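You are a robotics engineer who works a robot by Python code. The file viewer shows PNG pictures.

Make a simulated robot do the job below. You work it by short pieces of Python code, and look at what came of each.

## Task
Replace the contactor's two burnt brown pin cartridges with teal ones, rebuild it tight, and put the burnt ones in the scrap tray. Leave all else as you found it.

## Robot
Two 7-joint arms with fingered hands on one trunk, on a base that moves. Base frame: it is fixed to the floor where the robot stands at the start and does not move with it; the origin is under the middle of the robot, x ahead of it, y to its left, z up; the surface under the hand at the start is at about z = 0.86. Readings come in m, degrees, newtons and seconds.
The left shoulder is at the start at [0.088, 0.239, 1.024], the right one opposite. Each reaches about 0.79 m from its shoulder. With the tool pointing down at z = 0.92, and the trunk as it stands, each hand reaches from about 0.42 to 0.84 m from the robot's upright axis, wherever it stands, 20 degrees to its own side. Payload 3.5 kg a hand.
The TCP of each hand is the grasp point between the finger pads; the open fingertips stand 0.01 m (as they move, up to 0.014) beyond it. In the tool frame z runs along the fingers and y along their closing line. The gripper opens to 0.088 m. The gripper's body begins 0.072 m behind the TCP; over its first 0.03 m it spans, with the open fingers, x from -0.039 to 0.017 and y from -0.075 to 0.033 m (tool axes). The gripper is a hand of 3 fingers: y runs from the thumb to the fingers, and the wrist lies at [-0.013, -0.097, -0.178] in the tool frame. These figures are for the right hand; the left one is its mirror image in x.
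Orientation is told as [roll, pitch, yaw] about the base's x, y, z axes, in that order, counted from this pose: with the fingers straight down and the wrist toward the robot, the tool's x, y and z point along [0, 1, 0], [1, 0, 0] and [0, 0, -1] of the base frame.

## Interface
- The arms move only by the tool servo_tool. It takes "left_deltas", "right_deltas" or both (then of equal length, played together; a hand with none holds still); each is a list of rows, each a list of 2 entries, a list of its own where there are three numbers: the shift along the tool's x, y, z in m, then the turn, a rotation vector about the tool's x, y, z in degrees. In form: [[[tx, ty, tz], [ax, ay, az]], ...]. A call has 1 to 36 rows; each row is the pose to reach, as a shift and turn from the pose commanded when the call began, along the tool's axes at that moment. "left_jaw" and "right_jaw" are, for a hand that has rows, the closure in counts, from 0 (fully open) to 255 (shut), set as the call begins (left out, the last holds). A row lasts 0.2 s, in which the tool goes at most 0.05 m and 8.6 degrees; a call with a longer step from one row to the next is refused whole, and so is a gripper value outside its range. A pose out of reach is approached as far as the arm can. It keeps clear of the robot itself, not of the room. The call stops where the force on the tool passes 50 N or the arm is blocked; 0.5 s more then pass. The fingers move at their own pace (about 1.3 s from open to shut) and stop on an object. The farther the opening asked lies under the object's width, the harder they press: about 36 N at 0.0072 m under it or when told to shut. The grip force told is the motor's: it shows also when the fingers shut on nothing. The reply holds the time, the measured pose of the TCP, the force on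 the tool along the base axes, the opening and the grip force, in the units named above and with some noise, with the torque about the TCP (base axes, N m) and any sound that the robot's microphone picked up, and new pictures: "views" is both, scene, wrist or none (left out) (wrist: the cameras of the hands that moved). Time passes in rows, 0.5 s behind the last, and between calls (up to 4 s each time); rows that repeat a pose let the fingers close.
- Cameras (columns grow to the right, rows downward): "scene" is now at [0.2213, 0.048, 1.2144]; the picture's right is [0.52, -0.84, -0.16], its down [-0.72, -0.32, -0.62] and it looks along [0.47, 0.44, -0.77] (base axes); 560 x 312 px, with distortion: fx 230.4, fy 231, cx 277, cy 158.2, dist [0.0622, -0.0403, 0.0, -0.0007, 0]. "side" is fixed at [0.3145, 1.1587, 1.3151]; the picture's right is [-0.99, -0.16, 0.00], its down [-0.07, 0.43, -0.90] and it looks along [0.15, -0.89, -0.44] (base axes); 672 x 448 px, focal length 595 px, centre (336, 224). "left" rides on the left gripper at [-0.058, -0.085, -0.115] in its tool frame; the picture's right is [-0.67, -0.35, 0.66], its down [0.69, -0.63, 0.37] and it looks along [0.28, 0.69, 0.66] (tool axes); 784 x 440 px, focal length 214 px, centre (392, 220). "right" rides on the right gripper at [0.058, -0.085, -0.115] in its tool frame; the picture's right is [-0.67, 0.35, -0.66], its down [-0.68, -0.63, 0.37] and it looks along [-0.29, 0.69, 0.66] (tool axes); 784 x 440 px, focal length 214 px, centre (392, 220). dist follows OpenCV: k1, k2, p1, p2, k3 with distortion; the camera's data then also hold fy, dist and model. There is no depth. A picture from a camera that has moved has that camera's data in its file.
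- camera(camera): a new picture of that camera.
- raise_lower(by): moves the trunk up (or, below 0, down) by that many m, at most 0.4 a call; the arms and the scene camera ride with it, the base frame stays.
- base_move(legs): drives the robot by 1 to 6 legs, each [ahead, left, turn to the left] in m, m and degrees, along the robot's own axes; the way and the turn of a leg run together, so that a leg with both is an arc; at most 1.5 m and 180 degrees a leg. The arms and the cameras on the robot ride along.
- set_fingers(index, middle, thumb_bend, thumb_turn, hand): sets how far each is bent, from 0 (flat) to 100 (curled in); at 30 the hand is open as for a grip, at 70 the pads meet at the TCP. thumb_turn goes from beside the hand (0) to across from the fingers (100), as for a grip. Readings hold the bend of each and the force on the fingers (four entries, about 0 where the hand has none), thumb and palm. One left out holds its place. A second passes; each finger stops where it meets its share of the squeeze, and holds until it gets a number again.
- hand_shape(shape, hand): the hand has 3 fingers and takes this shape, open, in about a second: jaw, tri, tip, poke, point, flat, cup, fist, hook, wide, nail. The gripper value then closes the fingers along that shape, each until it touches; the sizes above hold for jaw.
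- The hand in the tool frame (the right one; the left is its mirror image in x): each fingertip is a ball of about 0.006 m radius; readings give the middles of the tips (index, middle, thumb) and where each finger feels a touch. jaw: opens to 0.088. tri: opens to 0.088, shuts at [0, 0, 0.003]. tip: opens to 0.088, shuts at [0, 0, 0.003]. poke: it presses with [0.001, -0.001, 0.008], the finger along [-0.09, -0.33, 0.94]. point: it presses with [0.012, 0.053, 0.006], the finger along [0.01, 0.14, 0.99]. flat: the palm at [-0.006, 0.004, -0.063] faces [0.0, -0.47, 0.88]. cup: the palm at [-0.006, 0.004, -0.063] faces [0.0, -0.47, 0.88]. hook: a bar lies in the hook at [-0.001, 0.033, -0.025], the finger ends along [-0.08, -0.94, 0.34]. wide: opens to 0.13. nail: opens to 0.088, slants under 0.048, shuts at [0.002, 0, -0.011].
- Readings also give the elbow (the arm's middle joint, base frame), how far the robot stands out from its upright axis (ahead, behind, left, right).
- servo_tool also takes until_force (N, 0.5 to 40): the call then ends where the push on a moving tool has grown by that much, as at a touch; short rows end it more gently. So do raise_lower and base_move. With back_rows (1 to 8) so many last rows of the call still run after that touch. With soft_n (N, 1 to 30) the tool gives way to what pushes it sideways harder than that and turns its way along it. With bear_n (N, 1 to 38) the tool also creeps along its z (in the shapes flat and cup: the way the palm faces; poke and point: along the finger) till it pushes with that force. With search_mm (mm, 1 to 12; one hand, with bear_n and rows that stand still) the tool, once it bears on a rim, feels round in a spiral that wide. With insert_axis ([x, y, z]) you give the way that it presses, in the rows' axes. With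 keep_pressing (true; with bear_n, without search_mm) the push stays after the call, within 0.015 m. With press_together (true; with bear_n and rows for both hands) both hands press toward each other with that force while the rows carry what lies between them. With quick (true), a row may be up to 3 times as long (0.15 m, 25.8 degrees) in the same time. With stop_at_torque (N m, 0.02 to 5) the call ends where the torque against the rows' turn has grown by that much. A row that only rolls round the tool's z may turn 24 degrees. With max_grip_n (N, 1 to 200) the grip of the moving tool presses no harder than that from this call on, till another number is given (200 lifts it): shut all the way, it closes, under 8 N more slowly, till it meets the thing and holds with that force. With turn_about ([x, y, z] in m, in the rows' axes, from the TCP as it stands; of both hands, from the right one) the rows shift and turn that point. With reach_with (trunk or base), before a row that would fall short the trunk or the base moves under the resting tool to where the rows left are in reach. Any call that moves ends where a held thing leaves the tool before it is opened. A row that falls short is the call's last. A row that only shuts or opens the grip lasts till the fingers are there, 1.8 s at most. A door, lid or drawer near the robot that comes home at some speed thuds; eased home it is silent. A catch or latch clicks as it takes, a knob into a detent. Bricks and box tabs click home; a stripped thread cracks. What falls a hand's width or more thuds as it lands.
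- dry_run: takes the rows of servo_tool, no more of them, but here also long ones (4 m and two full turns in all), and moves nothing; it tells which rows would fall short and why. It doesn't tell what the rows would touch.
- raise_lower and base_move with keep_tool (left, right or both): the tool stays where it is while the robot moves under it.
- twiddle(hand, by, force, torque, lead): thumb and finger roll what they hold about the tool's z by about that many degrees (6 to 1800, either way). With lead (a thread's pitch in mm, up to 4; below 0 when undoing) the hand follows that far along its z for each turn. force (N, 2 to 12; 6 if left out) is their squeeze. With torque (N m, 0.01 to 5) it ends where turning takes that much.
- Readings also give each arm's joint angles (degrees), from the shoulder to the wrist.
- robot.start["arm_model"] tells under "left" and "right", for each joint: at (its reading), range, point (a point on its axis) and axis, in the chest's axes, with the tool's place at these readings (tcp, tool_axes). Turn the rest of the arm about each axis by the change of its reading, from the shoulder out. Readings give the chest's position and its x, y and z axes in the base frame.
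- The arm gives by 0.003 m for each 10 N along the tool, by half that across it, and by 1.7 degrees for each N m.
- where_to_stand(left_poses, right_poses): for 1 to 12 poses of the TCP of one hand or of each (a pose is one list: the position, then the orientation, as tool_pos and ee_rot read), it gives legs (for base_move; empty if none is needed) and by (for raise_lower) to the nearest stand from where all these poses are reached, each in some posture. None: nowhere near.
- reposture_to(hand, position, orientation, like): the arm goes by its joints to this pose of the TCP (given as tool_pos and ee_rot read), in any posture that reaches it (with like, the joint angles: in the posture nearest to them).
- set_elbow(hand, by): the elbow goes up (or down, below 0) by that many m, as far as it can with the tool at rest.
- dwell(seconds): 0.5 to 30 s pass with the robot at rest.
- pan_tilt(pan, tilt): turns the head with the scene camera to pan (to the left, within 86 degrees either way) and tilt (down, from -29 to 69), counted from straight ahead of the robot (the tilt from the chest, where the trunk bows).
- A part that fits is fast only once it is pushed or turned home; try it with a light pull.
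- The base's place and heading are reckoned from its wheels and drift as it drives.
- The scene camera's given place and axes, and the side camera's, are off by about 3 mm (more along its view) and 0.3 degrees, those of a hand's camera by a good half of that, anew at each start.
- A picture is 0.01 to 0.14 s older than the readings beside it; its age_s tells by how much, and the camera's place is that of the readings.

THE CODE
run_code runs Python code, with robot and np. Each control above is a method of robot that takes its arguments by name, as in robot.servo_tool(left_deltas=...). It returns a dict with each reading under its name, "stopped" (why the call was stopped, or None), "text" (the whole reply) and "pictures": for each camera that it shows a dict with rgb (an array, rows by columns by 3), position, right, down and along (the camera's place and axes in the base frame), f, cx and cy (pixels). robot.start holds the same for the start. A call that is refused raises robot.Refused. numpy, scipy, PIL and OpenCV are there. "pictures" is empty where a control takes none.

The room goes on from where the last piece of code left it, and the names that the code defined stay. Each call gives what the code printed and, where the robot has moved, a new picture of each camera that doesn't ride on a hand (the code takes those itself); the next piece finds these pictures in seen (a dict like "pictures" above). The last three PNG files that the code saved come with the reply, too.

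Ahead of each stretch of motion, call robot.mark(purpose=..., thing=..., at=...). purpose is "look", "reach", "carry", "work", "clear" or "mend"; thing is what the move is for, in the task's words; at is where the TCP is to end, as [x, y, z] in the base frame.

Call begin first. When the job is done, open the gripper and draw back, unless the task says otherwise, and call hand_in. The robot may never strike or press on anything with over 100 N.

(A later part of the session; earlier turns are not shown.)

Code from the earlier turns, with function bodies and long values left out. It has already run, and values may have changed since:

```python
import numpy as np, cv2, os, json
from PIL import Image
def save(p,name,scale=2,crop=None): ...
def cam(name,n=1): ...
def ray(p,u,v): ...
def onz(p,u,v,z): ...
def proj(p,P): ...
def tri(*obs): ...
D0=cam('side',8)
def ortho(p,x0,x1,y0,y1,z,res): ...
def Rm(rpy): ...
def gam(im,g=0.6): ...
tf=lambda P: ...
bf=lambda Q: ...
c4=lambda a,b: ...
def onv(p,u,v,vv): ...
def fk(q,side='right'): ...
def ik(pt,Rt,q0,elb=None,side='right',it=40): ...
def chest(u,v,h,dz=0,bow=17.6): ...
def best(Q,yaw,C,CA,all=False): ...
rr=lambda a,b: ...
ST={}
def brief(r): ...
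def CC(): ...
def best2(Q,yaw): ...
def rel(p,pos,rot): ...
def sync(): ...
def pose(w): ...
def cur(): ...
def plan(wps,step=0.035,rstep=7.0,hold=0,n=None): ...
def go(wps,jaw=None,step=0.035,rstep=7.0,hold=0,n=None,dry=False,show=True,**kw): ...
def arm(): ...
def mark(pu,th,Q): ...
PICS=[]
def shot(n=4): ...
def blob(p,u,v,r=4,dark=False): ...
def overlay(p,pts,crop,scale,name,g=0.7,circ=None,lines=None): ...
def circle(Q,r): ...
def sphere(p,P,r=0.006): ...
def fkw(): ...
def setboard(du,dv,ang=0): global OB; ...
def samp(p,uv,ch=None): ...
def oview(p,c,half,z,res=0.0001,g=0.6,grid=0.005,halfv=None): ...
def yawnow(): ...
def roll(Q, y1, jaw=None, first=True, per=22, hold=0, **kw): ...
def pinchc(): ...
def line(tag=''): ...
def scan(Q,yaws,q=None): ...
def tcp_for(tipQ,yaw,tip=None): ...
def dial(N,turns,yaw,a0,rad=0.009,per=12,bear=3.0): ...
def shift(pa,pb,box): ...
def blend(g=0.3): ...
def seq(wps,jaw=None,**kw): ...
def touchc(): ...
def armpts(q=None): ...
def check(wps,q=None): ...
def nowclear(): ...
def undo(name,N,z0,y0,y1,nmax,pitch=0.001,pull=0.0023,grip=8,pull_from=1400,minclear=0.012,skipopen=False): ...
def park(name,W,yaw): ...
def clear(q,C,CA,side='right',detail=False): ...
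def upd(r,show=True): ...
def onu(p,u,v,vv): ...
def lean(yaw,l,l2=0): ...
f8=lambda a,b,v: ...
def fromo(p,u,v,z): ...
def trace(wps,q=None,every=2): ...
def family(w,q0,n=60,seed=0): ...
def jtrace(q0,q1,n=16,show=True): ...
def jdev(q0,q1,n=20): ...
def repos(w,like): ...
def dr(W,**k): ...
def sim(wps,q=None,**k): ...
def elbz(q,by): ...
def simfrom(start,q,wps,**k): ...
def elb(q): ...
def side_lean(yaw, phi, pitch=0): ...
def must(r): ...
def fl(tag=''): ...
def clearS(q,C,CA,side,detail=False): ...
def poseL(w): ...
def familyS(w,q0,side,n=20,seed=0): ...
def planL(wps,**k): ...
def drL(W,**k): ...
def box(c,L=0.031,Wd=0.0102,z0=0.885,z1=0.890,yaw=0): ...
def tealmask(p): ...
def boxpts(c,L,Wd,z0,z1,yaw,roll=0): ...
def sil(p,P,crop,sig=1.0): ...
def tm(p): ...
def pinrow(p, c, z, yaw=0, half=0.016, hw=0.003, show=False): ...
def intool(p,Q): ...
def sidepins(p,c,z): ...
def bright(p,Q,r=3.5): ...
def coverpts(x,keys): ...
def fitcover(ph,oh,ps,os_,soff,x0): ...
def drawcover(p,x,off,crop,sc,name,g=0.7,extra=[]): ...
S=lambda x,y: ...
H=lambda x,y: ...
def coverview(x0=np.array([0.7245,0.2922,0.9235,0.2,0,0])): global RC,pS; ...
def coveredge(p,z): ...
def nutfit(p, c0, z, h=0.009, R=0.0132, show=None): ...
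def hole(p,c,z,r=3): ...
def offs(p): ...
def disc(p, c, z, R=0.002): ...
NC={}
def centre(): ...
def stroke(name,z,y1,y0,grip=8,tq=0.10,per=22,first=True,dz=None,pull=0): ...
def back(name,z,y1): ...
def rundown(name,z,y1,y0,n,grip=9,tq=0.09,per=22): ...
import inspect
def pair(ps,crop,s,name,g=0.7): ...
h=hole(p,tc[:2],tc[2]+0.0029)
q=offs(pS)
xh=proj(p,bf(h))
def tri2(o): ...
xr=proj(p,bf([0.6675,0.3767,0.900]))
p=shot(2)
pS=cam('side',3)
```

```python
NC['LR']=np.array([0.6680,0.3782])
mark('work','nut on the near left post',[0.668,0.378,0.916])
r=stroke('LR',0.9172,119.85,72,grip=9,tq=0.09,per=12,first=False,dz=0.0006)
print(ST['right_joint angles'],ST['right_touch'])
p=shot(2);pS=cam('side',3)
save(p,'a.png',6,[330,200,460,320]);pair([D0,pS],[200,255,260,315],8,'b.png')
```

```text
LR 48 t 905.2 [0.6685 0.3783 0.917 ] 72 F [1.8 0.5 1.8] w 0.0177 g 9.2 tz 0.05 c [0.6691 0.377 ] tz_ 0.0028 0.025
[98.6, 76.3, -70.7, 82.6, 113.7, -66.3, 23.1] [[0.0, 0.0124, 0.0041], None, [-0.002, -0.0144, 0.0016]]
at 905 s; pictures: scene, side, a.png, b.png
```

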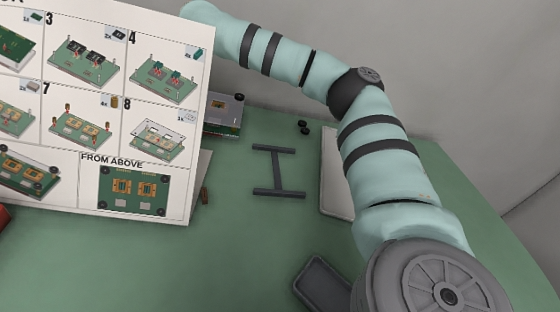

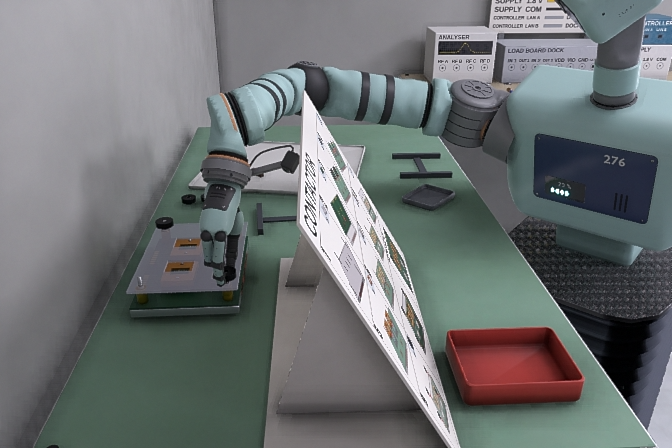

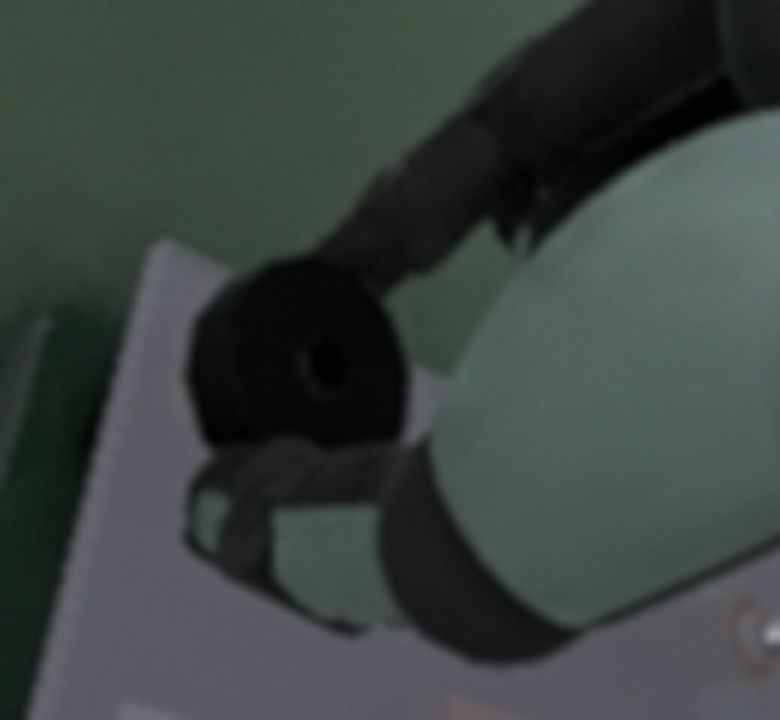

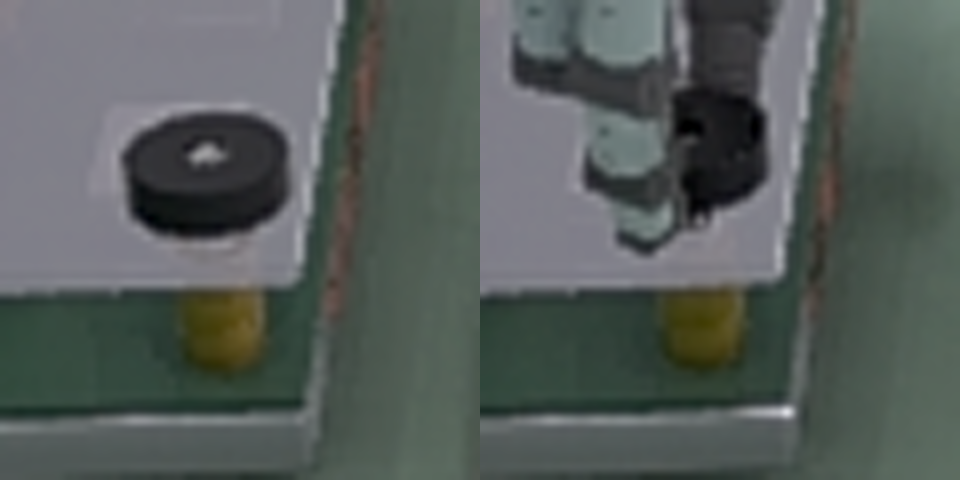

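```python
print(rundown('LR',0.9165,130,72,2,per=20))
print(ST['right_joint angles'],ST['right_touch'])
p=shot(2);pS=cam('side',3)
pair([D0,pS],[200,255,260,315],8,'b.png')
```

```text
LR 105 t 910.2 [0.6679 0.3765 0.9151] 72 F [ 2.1 -1.   1.2] w 0.0215 g 4.3 tz 0.02 c [0.668  0.3761] tz_ 0.0027 0.024
      trunk -0.112 [0.0125, 0.1349, 1.0225] [-0.0171, 0.0761, 59.9]
LR 163 t 914.4 [0.669  0.3777 0.9152] 72 F [-0.8  2.9  0.3] w 0.0216 g 4.5 tz 0.01 c [0.6687 0.3762] tz_ 0.0026 0.025
      trunk -0.112 [0.0132, 0.1358, 1.023] [-0.0171, 0.0762, 59.9]
on
[91.0, 74.0, -58.5, 82.2, 110.4, -72.9, 25.6] [[0.0001, 0.0118, 0.0032], None, [-0.0004, -0.0147, 0.002]]
at 914 s; pictures: scene, side, b.png
```

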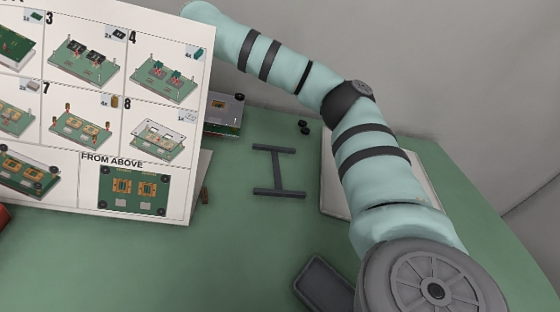

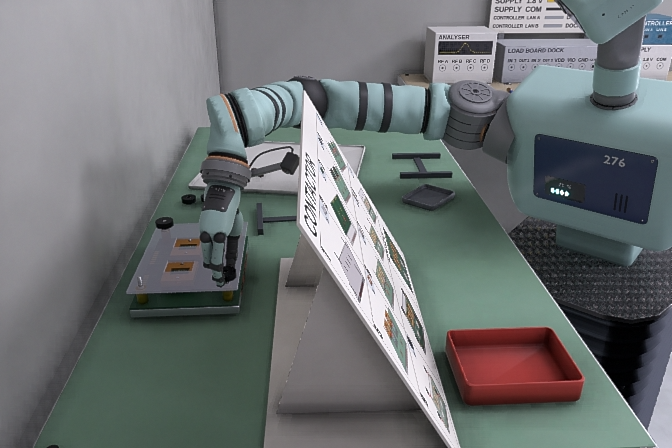

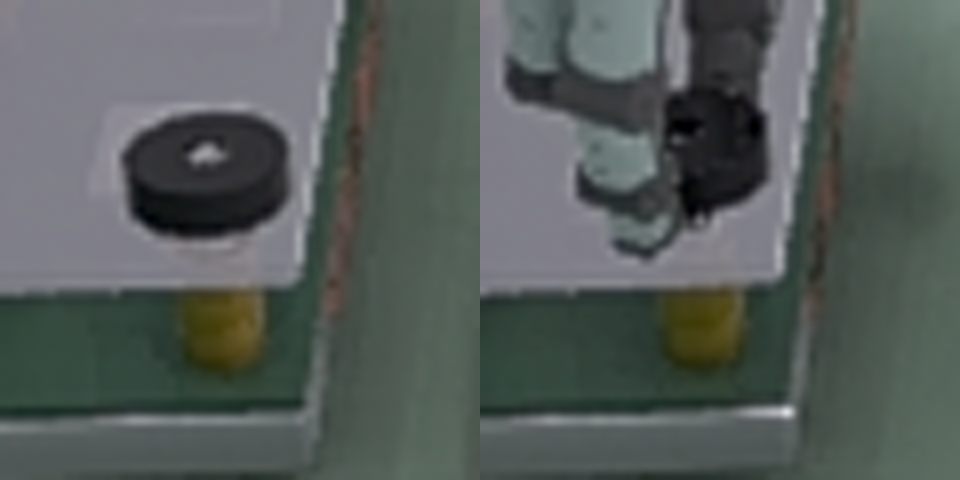

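```python
print(rundown('LR',0.9165,130,72,4,per=20))
print(ST['right_joint angles'],ST['right_touch'],ST['right_elbow'])
c=cur()
r=go([[c[0],c[1],c[2]+0.0025,c[3]]],step=0.001,until_force=2.5)
print(ST['right_touch'])
p=shot(2);pS=cam('side',3)
pair([D0,pS],[200,255,260,315],8,'b.png')
```

```text
LR 221 t 919.0 [0.6689 0.3762 0.9157] 72 F [ 0.5  2.5 -0.4] w 0.0225 g 8.9 tz 0.02 c [0.6693 0.3759] tz_ 0.0028 0.025
      trunk -0.112 [0.0137, 0.1362, 1.0229] [-0.0171, 0.0761, 59.9]
LR 279 t 923.0 [0.6693 0.3768 0.9162] 72 F [-1.1  2.6  0. ] w 0.023 g 8.7 tz 0.02 c [0.6694 0.377 ] tz_ 0.0028 0.026
      trunk -0.112 [0.0122, 0.1341, 1.0246] [-0.0171, 0.0762, 59.9]
LR 338 t 927.8 [0.6703 0.3769 0.9164] 72 F [-1.5 -0.7  0. ] w 0.0188 g 8.7 tz 0.01 c [0.6698 0.3761] tz_ 0.0036 0.026
      trunk -0.112 [0.0119, 0.1335, 1.0243] [-0.0171, 0.0761, 59.9]
LR 396 t 932.4 [0.6692 0.3761 0.9147] 72 F [0.2 2.6 1.4] w 0.0168 g 9.1 tz 0.01 c [0.6692 0.3762] tz_ 0.0031 0.026
      trunk -0.112 [0.0136, 0.137, 1.0211] [-0.0171, 0.0762, 59.9]
on
[91.5, 74.6, -58.9, 82.5, 110.4, -72.6, 25.8] [[0.0008, 0.013, 0.0044], None, [-0.0008, -0.0127, 0.0018]] [0.5377, 0.1314, 1.0516]
STOPPED: stopped in row 4 (right hand): the force on the tool changed by as much as was asked; the commanded pose now lies on the row's line, as far along as the tool got
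t 933.8 uvz [0.6693 0.3764 0.915 ] rot -0.2 0.2 71.8 F [ 1.6  1.2 -0.2] tq [0.01, -0.03, -0.01] w 0.0177 g 9.3 ff [10.0, 0.0, 0.1, 0.1, 8.1, 0.1]
    {"right joints allow a turn about the tool's z of": [130.0, -60.0], 'stopped in row 4 (right hand)': "the force on the tool changed by as much as was asked; the commanded pose now lies on the row's line, as far along as the tool got"}
    q [91.5, 74.6, -58.9, 82.5, 110.4, -72.7, 25.8] elbow [0.553 0.009 1.052] clear cam 0.026 trunk -0.11
[[0.0, 0.0136, 0.004], None, [-0.0001, -0.013, 0.0033]]
at 934 s; pictures: scene, side, b.png
```

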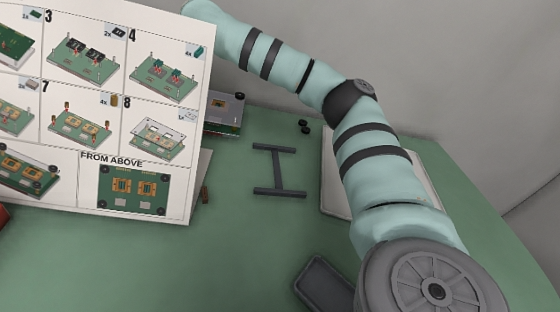

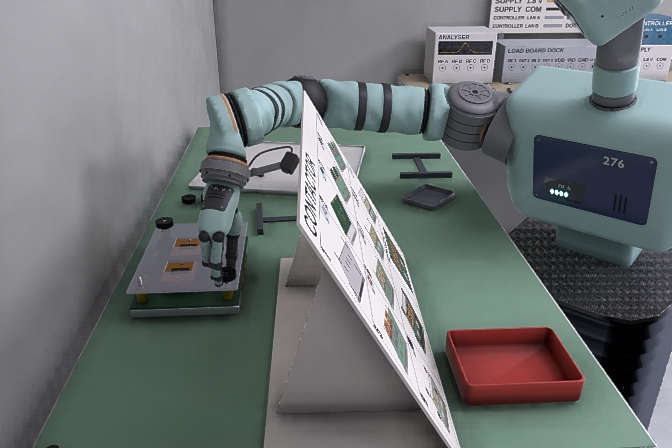

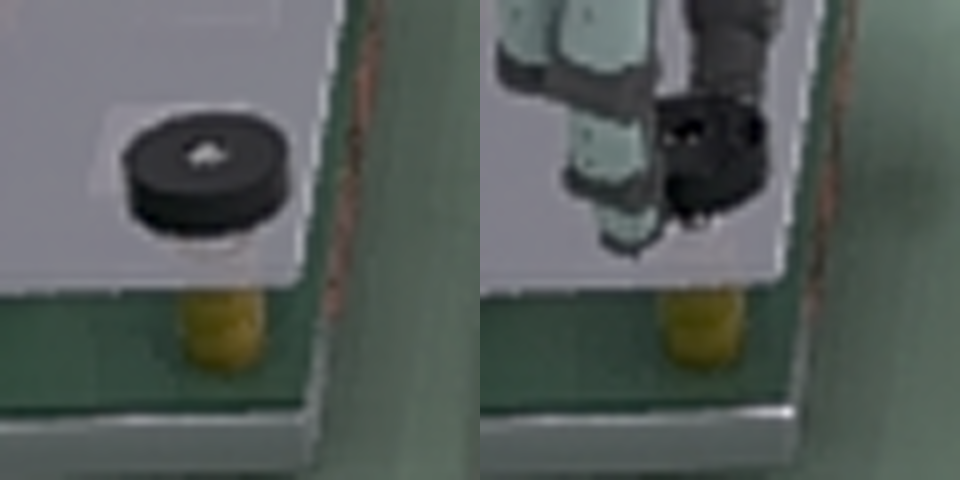

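```python
s=rundown('LR',0.916,130,72,6,per=20)
if s=='on': s=rundown('LR',0.9155,130,72,6,per=20)
print(s,ST['right_joint angles'],ST['right_elbow'])
p=shot(2);pS=cam('side',3)
save(p,'a.png',6,[330,200,460,320]);pair([D0,pS],[200,255,260,315],8,'b.png')
```

```text
LR 454 t 937.7 [0.6687 0.3762 0.9169] 72 F [ 0.6 -1.1  1.8] w 0.0236 g 9.1 tz 0.06 c [0.6685 0.3769] tz_ 0.0028 0.027
      trunk -0.11 [0.0137, 0.1348, 1.0202] [-0.0171, 0.0761, 59.9]
LR 512 t 942.0 [0.667  0.3762 0.9161] 72 F [-1.3  0.4  0.8] w 0.0253 g 9.1 tz 0.06 c [0.6674 0.3763] tz_ 0.0026 0.026
      trunk -0.11 [0.0128, 0.1358, 1.0231] [-0.0171, 0.0761, 59.9]
LR 570 t 946.4 [0.6681 0.3752 0.9152] 72 F [-2.5 -1.6  1.3] w 0.0228 g 9.0 tz 0.05 c [0.6683 0.3762] tz_ 0.0029 0.026
      trunk -0.11 [0.0127, 0.1358, 1.0231] [-0.0171, 0.0761, 59.9]
LR 628 t 950.7 [0.6689 0.3757 0.9159] 72 F [-0.8  0.1 -0.1] w 0.022 g 3.8 tz 0.06 c [0.6701 0.3762] tz_ 0.0024 0.026
      trunk -0.11 [0.0128, 0.1349, 1.0205] [-0.0171, 0.0762, 59.9]
LR 686 t 954.5 [0.6697 0.3769 0.915 ] 72 F [-1.2  0.1  0.2] w 0.0236 g 3.9 tz 0.03 c [0.67  0.377] tz_ 0.0023 0.026
      trunk -0.11 [0.014, 0.1357, 1.0206] [-0.0171, 0.0761, 59.9]
LR 744 t 958.9 [0.6693 0.3761 0.9145] 72 F [-0.3  1.8  0.3] w 0.0203 g 8.9 tz 0.03 c [0.6694 0.3759] tz_ 0.0034 0.026
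      trunk -0.11 [0.0141, 0.1369, 1.0201] [-0.0171, 0.0762, 59.9]
LR 802 t 964.0 [0.6695 0.3766 0.9155] 72 F [ 1.3 -0.4 -0.4] w 0.0224 g 5.4 tz 0.0 c [0.6683 0.3774] tz_ 0.0035 0.026
      trunk -0.11 [0.0144, 0.1352, 1.021] [-0.0171, 0.0761, 59.9]
LR 861 t 968.2 [0.6679 0.3773 0.9155] 72 F [-0.6  2.   2.2] w 0.0193 g 9.0 tz 0.03 c [0.6681 0.3774] tz_ 0.0027 0.025
      trunk -0.11 [0.0139, 0.1355, 1.0214] [-0.0171, 0.0762, 59.9]
LR 919 t 972.9 [0.6683 0.3755 0.9155] 72 F [-2.4 -0.3 -0.2] w 0.0214 g 9.2 tz 0.02 c [0.6678 0.3753] tz_ 0.0023 0.026
      trunk -0.11 [0.0131, 0.1362, 1.0208] [-0.0171, 0.0762, 59.9]
LR 977 t 977.3 [0.6682 0.3774 0.9154] 72 F [-1.   5.   0.3] w 0.0186 g 8.7 tz 0.05 c [0.6686 0.3775] tz_ 0.0033 0.024
      trunk -0.11 [0.0125, 0.1363, 1.0213] [-0.0171, 0.0762, 59.9]
LR 1035 t 982.2 [0.6677 0.3755 0.9141] 72 F [-0.6 -0.5 -0.5] w 0.0237 g 8.8 tz 0.02 c [0.6678 0.3763] tz_ 0.003 0.025
      trunk -0.11 [0.0136, 0.1355, 1.0208] [-0.0172, 0.0762, 59.9]
LR 1093 t 986.4 [0.6675 0.3757 0.9141] 72 F [-0.9  1.2  0.4] w 0.0228 g 8.7 tz 0.02 c [0.6679 0.3755] tz_ 0.0026 0.024
      trunk -0.11 [0.0125, 0.1366, 1.0213] [-0.0171, 0.0762, 59.9]
on [91.5, 74.5, -59.0, 82.7, 110.5, -72.8, 26.0] [0.5411, 0.1313, 1.0488]
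at 986 s; pictures: scene, side, a.png, b.png
```

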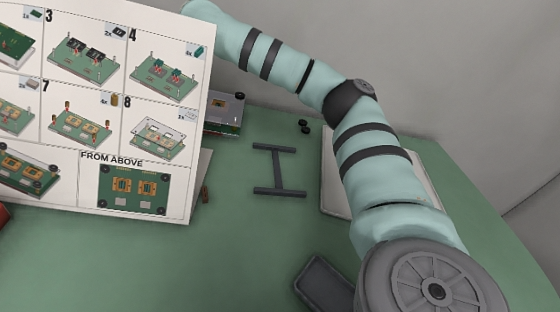

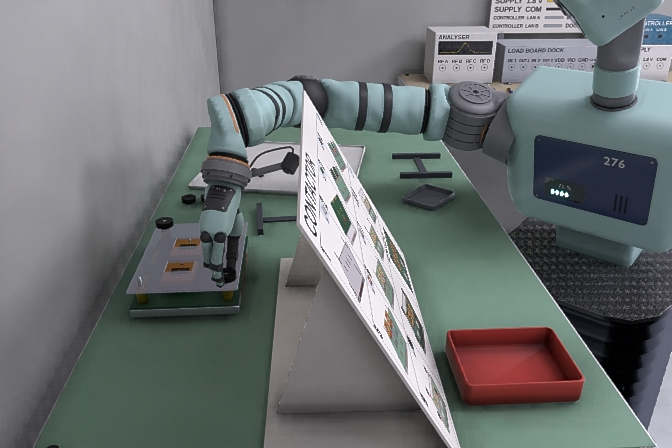

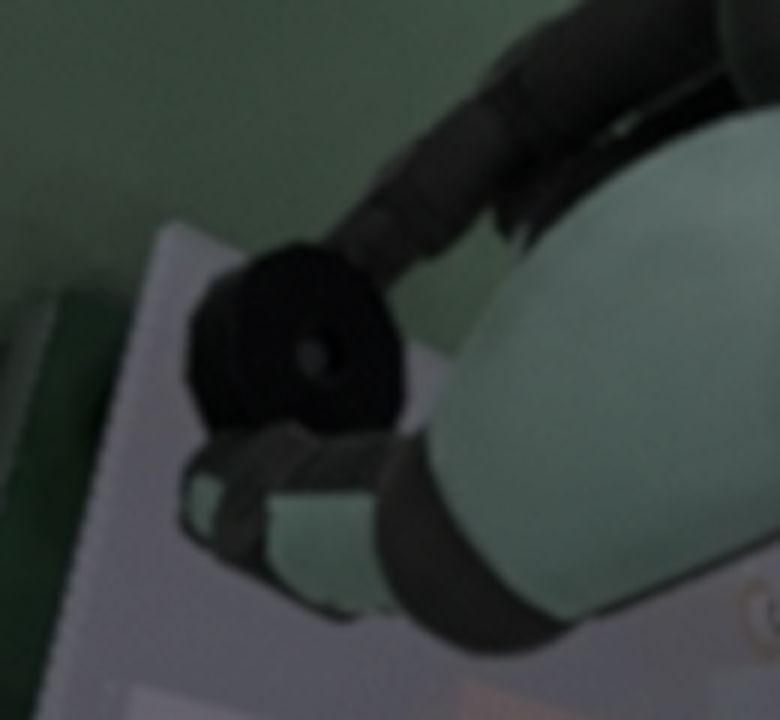

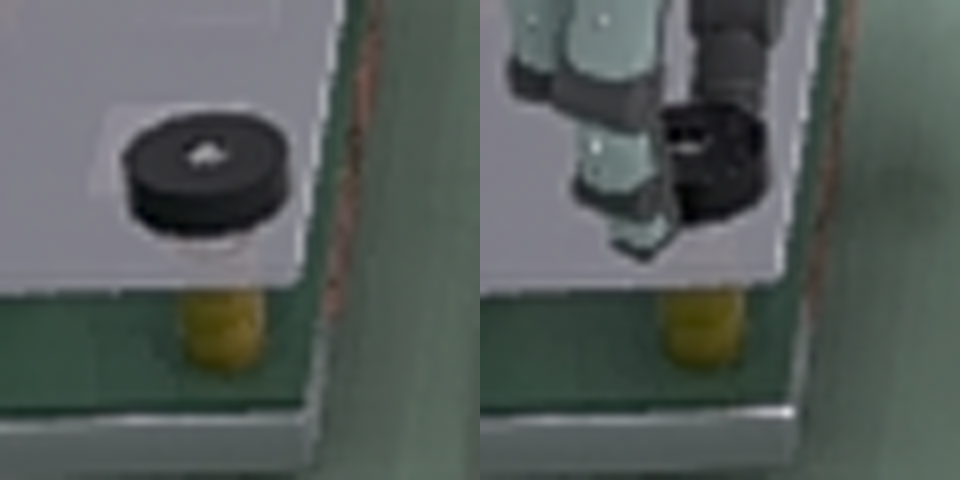

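```python
s=rundown('LR',0.9152,130,72,5,per=20)
if s=='on': s=rundown('LR',0.9148,130,72,5,per=15)
print(s,ST['right_joint angles'],ST['right_elbow'])
p=shot(2);pS=cam('side',3)
save(p,'a.png',6,[330,200,460,320]);pair([D0,pS],[200,255,260,315],8,'b.png')
```

```text
LR 1151 t 990.2 [0.6677 0.376  0.9145] 72 F [-2.   1.  -0.3] w 0.0212 g 8.9 tz 0.01 c [0.6679 0.3758] tz_ 0.0023 0.025
      trunk -0.11 [0.0124, 0.1354, 1.021] [-0.0172, 0.0761, 59.9]
LR 1209 t 994.4 [0.668  0.3759 0.915 ] 72 F [-0.9  2.   1. ] w 0.0232 g 8.9 tz 0.01 c [0.6681 0.3759] tz_ 0.0026 0.025
      trunk -0.11 [0.0125, 0.1372, 1.0211] [-0.0171, 0.0762, 59.9]
LR 1267 t 998.7 [0.6679 0.3766 0.9151] 72 F [-1.1  0.9 -0.3] w 0.0207 g 9.5 tz 0.01 c [0.6682 0.3756] tz_ 0.0022 0.025
      trunk -0.11 [0.0121, 0.1359, 1.0221] [-0.0171, 0.0761, 59.9]
LR 1325 t 1003.0 [0.6694 0.3751 0.9139] 72 F [1.9 2.1 0.8] w 0.0203 g 9.4 tz 0.02 c [0.6689 0.3761] tz_ 0.003 0.025
      trunk -0.11 [0.0125, 0.1362, 1.02] [-0.0171, 0.0762, 59.9]
LR 1383 t 1007.4 [0.6682 0.3745 0.9153] 72 F [-0.9 -2.2 -0.9] w 0.0243 g 5.5 tz 0.04 c [0.6679 0.3757] tz_ 0.0024 0.025
      trunk -0.11 [0.0127, 0.1346, 1.0202] [-0.0171, 0.0761, 59.9]
LR 1441 t 1012.1 [0.6682 0.3762 0.9154] 72 F [-1.2 -0.   1. ] w 0.0225 g 8.7 tz 0.02 c [0.6686 0.3769] tz_ 0.0025 0.025
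      trunk -0.11 [0.0121, 0.135, 1.0209] [-0.0171, 0.0761, 59.9]
LR 1500 t 1016.5 [0.6684 0.3749 0.914 ] 72 F [-1.4 -0.7  1.4] w 0.0223 g 8.5 tz 0.04 c [0.6682 0.3748] tz_ 0.0024 0.024
      trunk -0.11 [0.0121, 0.1348, 1.0213] [-0.0171, 0.0761, 59.9]
LR 1558 t 1020.9 [0.6684 0.3752 0.9141] 72 F [-1.8  1.6 -0.2] w 0.0239 g 8.5 tz 0.02 c [0.6686 0.376 ] tz_ 0.0021 0.026
      trunk -0.11 [0.0133, 0.1346, 1.0218] [-0.0172, 0.0761, 59.9]
LR 1616 t 1025.1 [0.6673 0.3751 0.9154] 72 F [-2.   1.1  0.1] w 0.0235 g 8.9 tz 0.02 c [0.6675 0.3768] tz_ 0.0023 0.025
      trunk -0.11 [0.0126, 0.1347, 1.0198] [-0.0172, 0.0762, 59.9]
LR 1674 t 1029.6 [0.6676 0.3768 0.9139] 72 F [-0.8  2.3 -0.4] w 0.0217 g 9.0 tz 0.02 c [0.6675 0.3772] tz_ 0.0038 0.024
      trunk -0.11 [0.0127, 0.1349, 1.0197] [-0.0171, 0.0762, 59.9]
on [90.1, 74.1, -56.8, 82.8, 109.8, -73.7, 26.2] [0.5391, 0.132, 1.0425]
at 1030 s; pictures: scene, side, a.png, b.png
```

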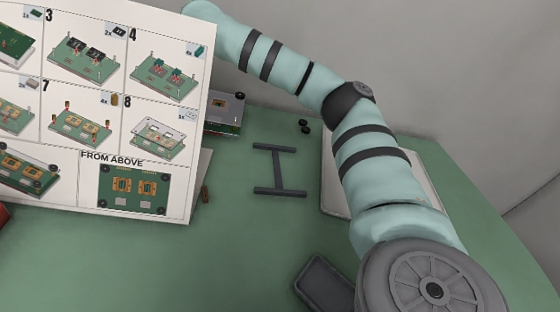

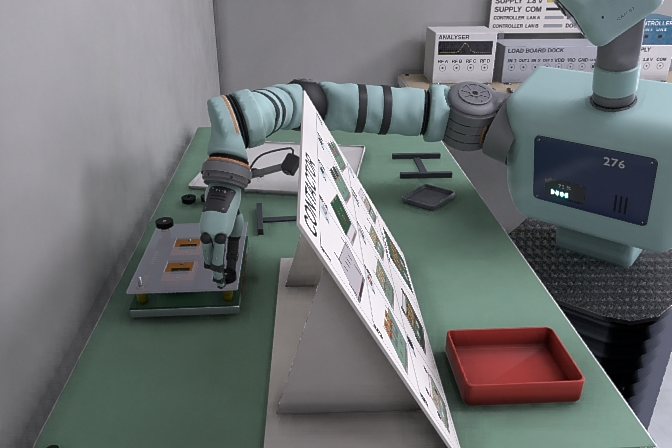

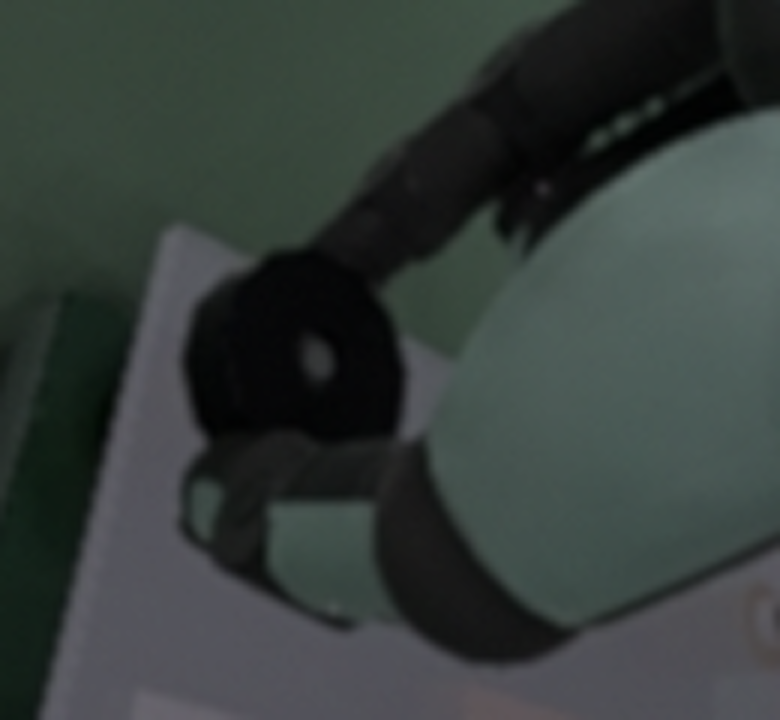

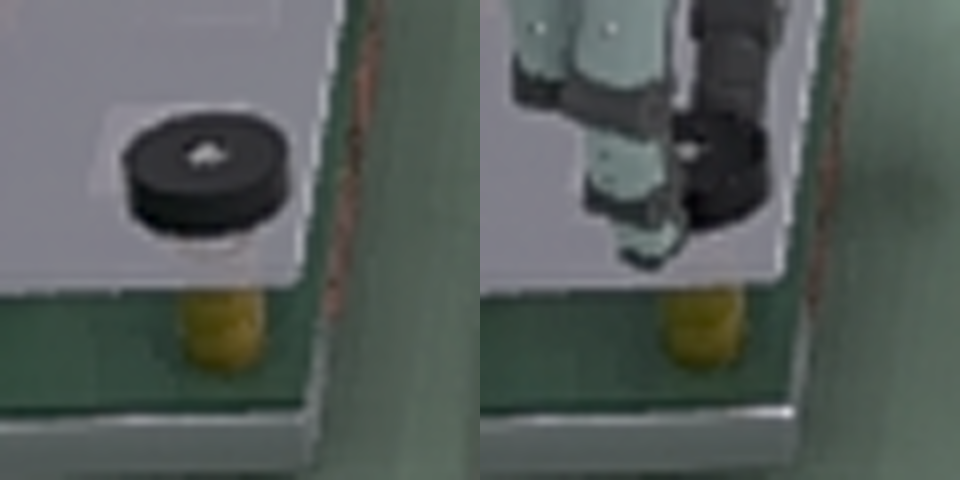

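```python
s=rundown('LR',0.9148,130,72,5,per=15)
print(s,ST['right_joint angles'],ST['right_elbow'])
p=shot(2);pS=cam('side',3)
save(p,'a.png',6,[330,200,460,320]);pair([D0,pS],[200,255,260,315],8,'b.png')
```

```text
LR 1732 t 1034.1 [0.6687 0.3768 0.9139] 72 F [-0.9  1.   0.6] w 0.0169 g 8.9 tz 0.02 c [0.6685 0.377 ] tz_ 0.0028 0.025
      trunk -0.11 [0.0127, 0.1347, 1.0203] [-0.0171, 0.0762, 59.9]
STOPPED stopped in row 5 (right hand): the torque grew by the amount asked; the commanded pose is now the measured one
LR 1790 t 1039.2 [0.6687 0.3779 0.9148] 72 F [-1.1  0.4  0.5] w 0.0207 g 8.8 tz 0.09 c [0.6694 0.3779] tz_ 0.0026 0.023
      trunk -0.11 [0.0109, 0.1348, 1.0218] [-0.0171, 0.0761, 59.9]
stopped [89.6, 73.8, -56.1, 82.6, 109.4, -73.6, 26.1] [0.5421, 0.134, 1.0454]
at 1039 s; pictures: scene, side, a.png, b.png
```

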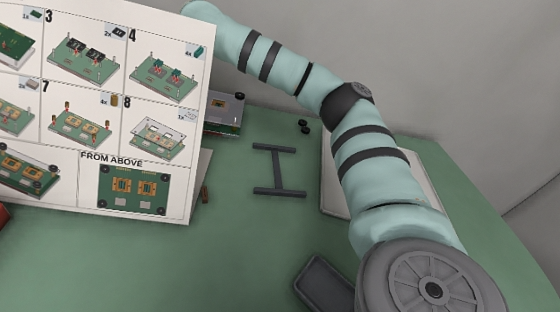

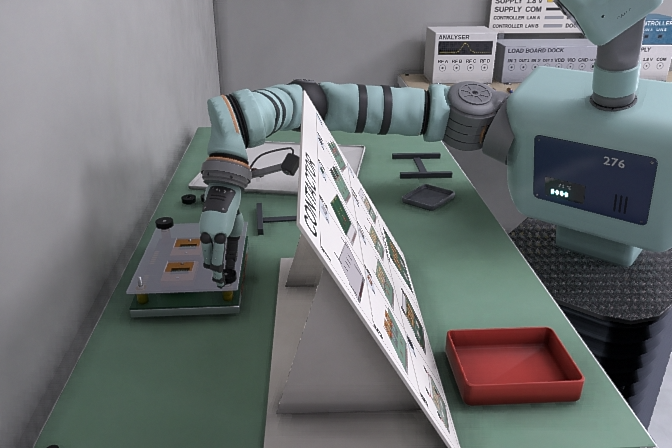

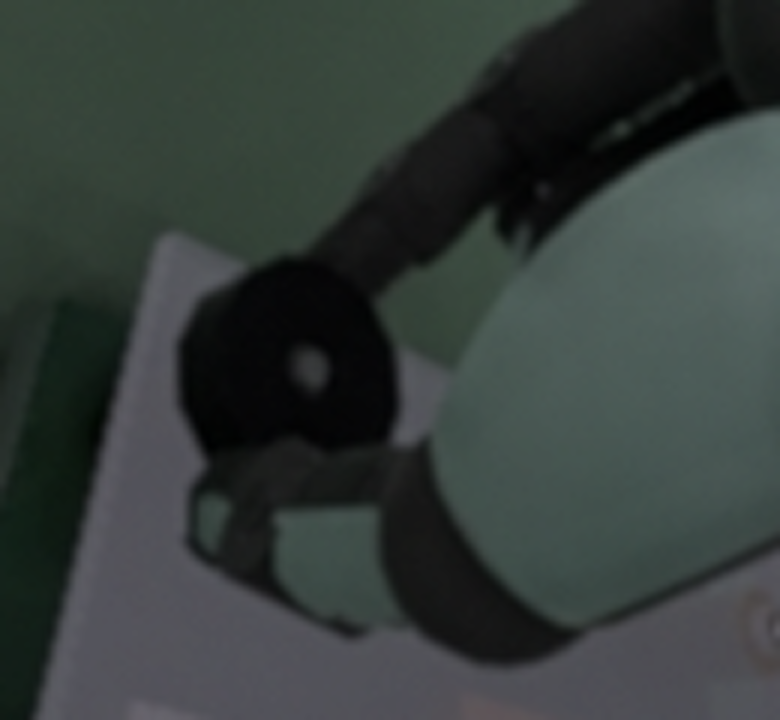

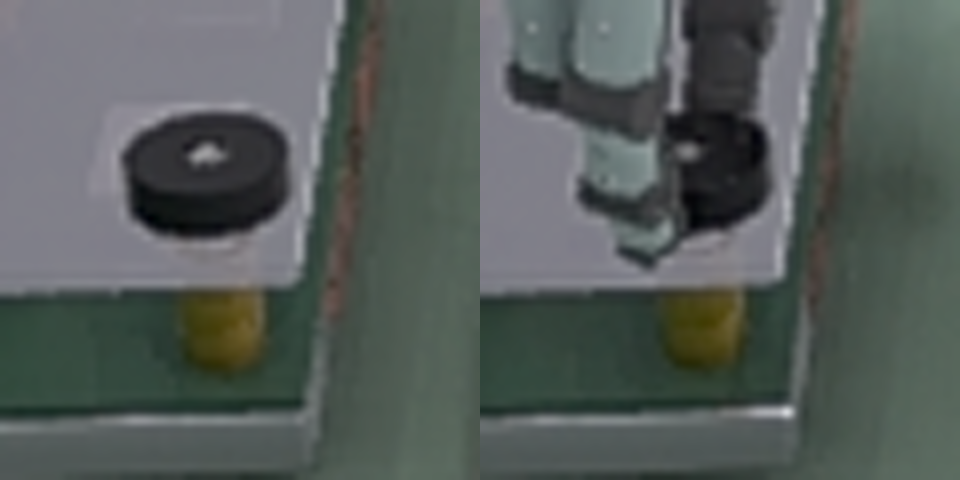

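```python
back('LR',0.9148,104)
r=stroke('LR',0.9148,104,76,grip=9,tq=0.125,per=4,dz=0)
print(ST['right_touch'],ST['right_wrist_torque'])
p=shot(2);pS=cam('side',3)
save(p,'a.png',6,[330,200,460,320]);pair([D0,pS],[200,255,260,315],8,'b.png')
```

```text
LR 1818 t 1043.8 [0.6665 0.377  0.9134] 77 F [-0.8  1.  -0.3] w 0.022 g 8.9 tz 0.12 c [0.6672 0.3767] tz_ 0.0028 0.032
[[0.0008, 0.0132, 0.0034], None, [-0.0023, -0.0134, 0.0023]] [-0.02, 0.02, 0.12]
at 1044 s; pictures: scene, side, a.png, b.png
```

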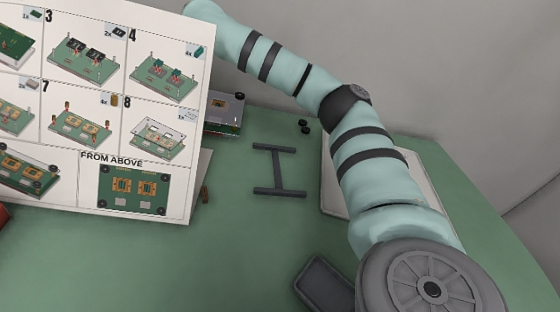

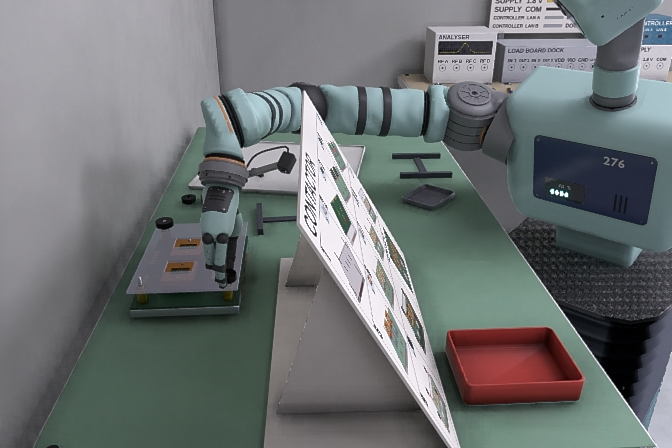

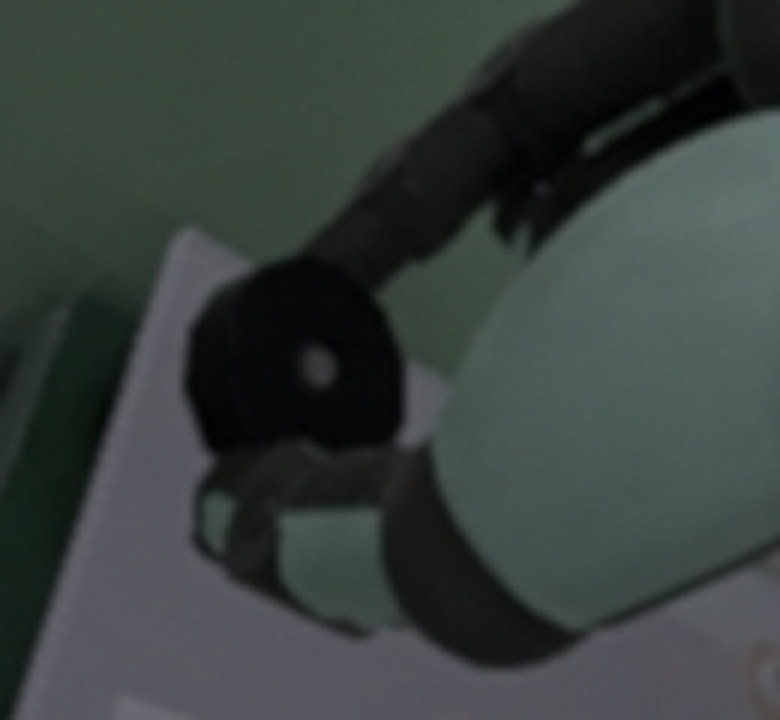

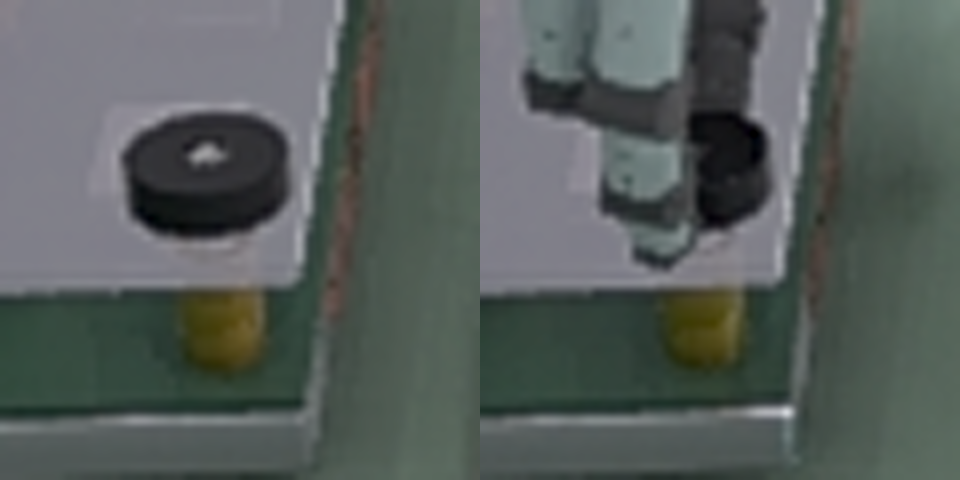

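```python
p0=p
back('LR',0.9148,100)
r=stroke('LR',0.9148,100,76,grip=13,tq=0.155,per=3.5,dz=0)
print(ST['right_touch'],ST['right_wrist_torque'])
p=shot(3);pS=cam('side',3)
ims=[oview(q_,NC['LR'],0.02,0.9155,res=0.0001,g=0.45,grid=0) for q_ in (PICS[-3],p0,p)]
Image.fromarray(np.hstack(ims)).save('a.png')
```

```text
LR 1842 t 1048.2 [0.6682 0.3769 0.915 ] 76 F [-1.1  1.1  0.6] w 0.0219 g 13.4 tz 0.13 c [0.6687 0.3771] tz_ 0.0022 0.032
[[0.0011, 0.0132, 0.0028], None, [-0.0021, -0.0126, 0.0016]] [0.01, 0.04, 0.13]
at 1048 s; pictures: scene, side, a.png
```

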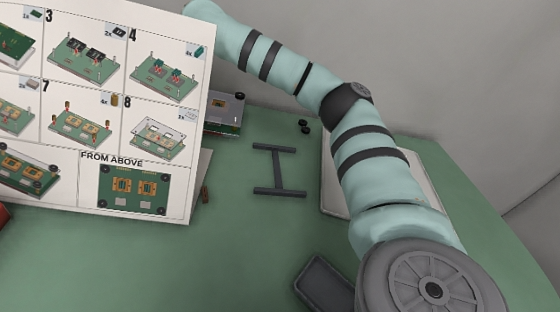

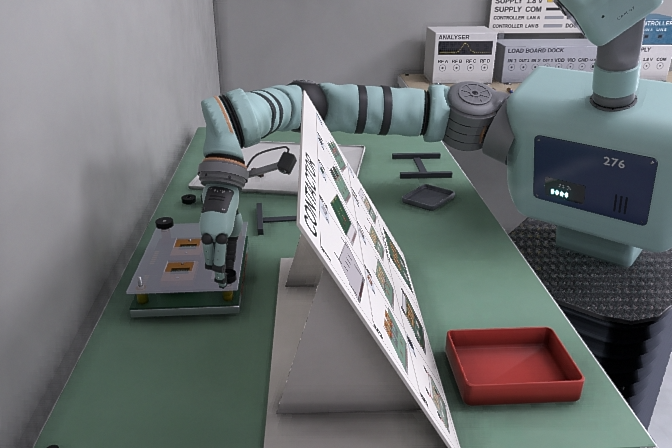

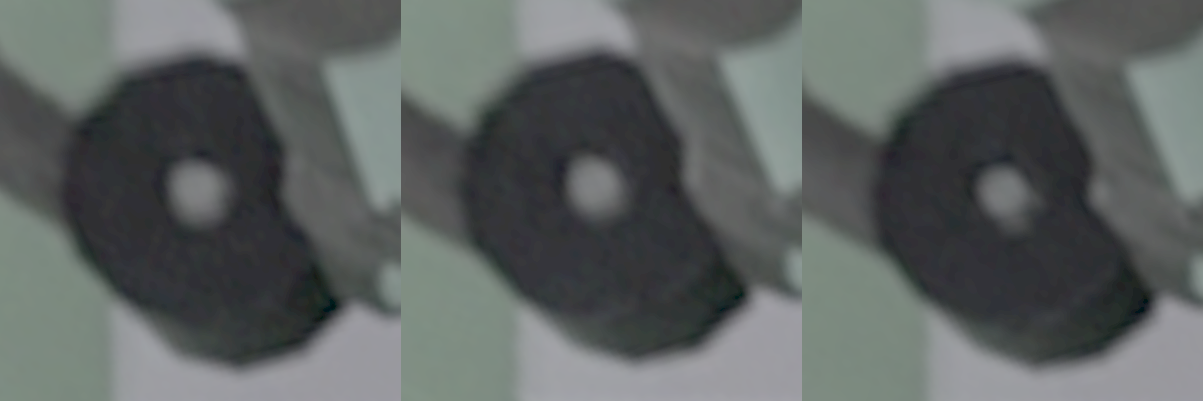

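```python
N3=[0.7435,0.009]
W=[[0.669,0.376,0.935,77],[0.70,0.27,0.952,74],[0.735,0.07,0.94,68],[*N3,0.888,66]]
Q,wc,we,n=sim(W);print(Q[::3].round(),wc,we,n);print(dr(W))
```

```text
[[ 92.  73. -56.  78. 115. -77.  19.]
 [ 88.  83. -53.  82. 121. -78.  16.]
 [ 78.  99. -50.  87. 131. -73.   5.]
 [ 68. 114. -54.  87. 147. -65. -14.]
 [ 65. 121. -65.  85. 161. -60. -32.]] 0.03443493653503317 0.008288837460741888 15
(15, 'every row is in reach')
at 1048 s; pictures: scene, side
```

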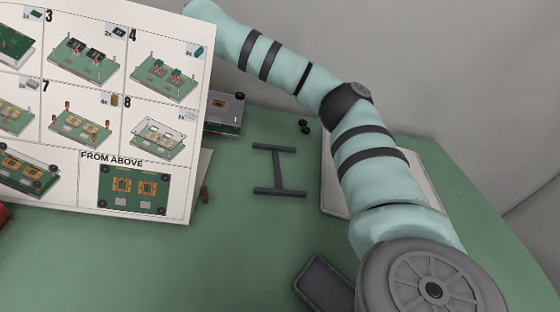

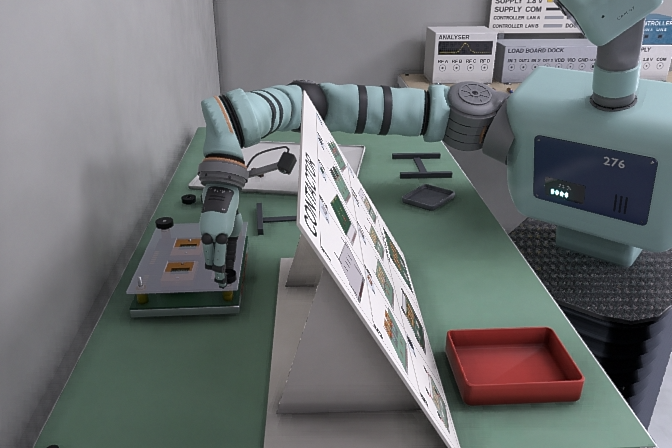

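```python
W=[[0.669,0.376,0.935,77],[0.70,0.27,0.952,70],[0.735,0.07,0.94,59],[*N3,0.888,56]]
mark('clear','nut on the near left post',[0.669,0.376,0.935])
c=cur()
must(seq([None,[c[0],c[1],0.919,77]],jaw=146))
mark('reach','third nut',W[-1][:3])
must(go(W))
p=shot(2)
c2,n_,s_=nutfit(p,N3,0.8705,show='a.png');h=hole(p,c2,0.8705);print(c2,n_,s_,h,intool(p,h),cur(),tf(ST['right_tool_pos']))
```

```text
t 1053.9 uvz [0.7443 0.0079 0.8876] rot -0.1 -0.1 56.2 F [-0.1  0.   0. ] tq [0.02, 0.01, -0.02] w 0.0365 g 0.1 ff [0.0, 0.1, 0.0, 0.1, 0.0, 0.1]
    {"right joints allow a turn about the tool's z of": [150.0, -20.0]}
    q [71.3, 124.5, -77.8, 90.2, 155.0, -48.0, -29.4] elbow [ 0.443 -0.191  1.138] clear palm 0.066 trunk -0.11
[0.7449 0.0108] 16 0.0004 [0.7446 0.0107 0.8705] [0.0013 0.0025 0.0171] [ 0.7435  0.009   0.888  56.    ] [0.7443 0.0079 0.8876]
at 1054 s; pictures: scene, side, a.png
```

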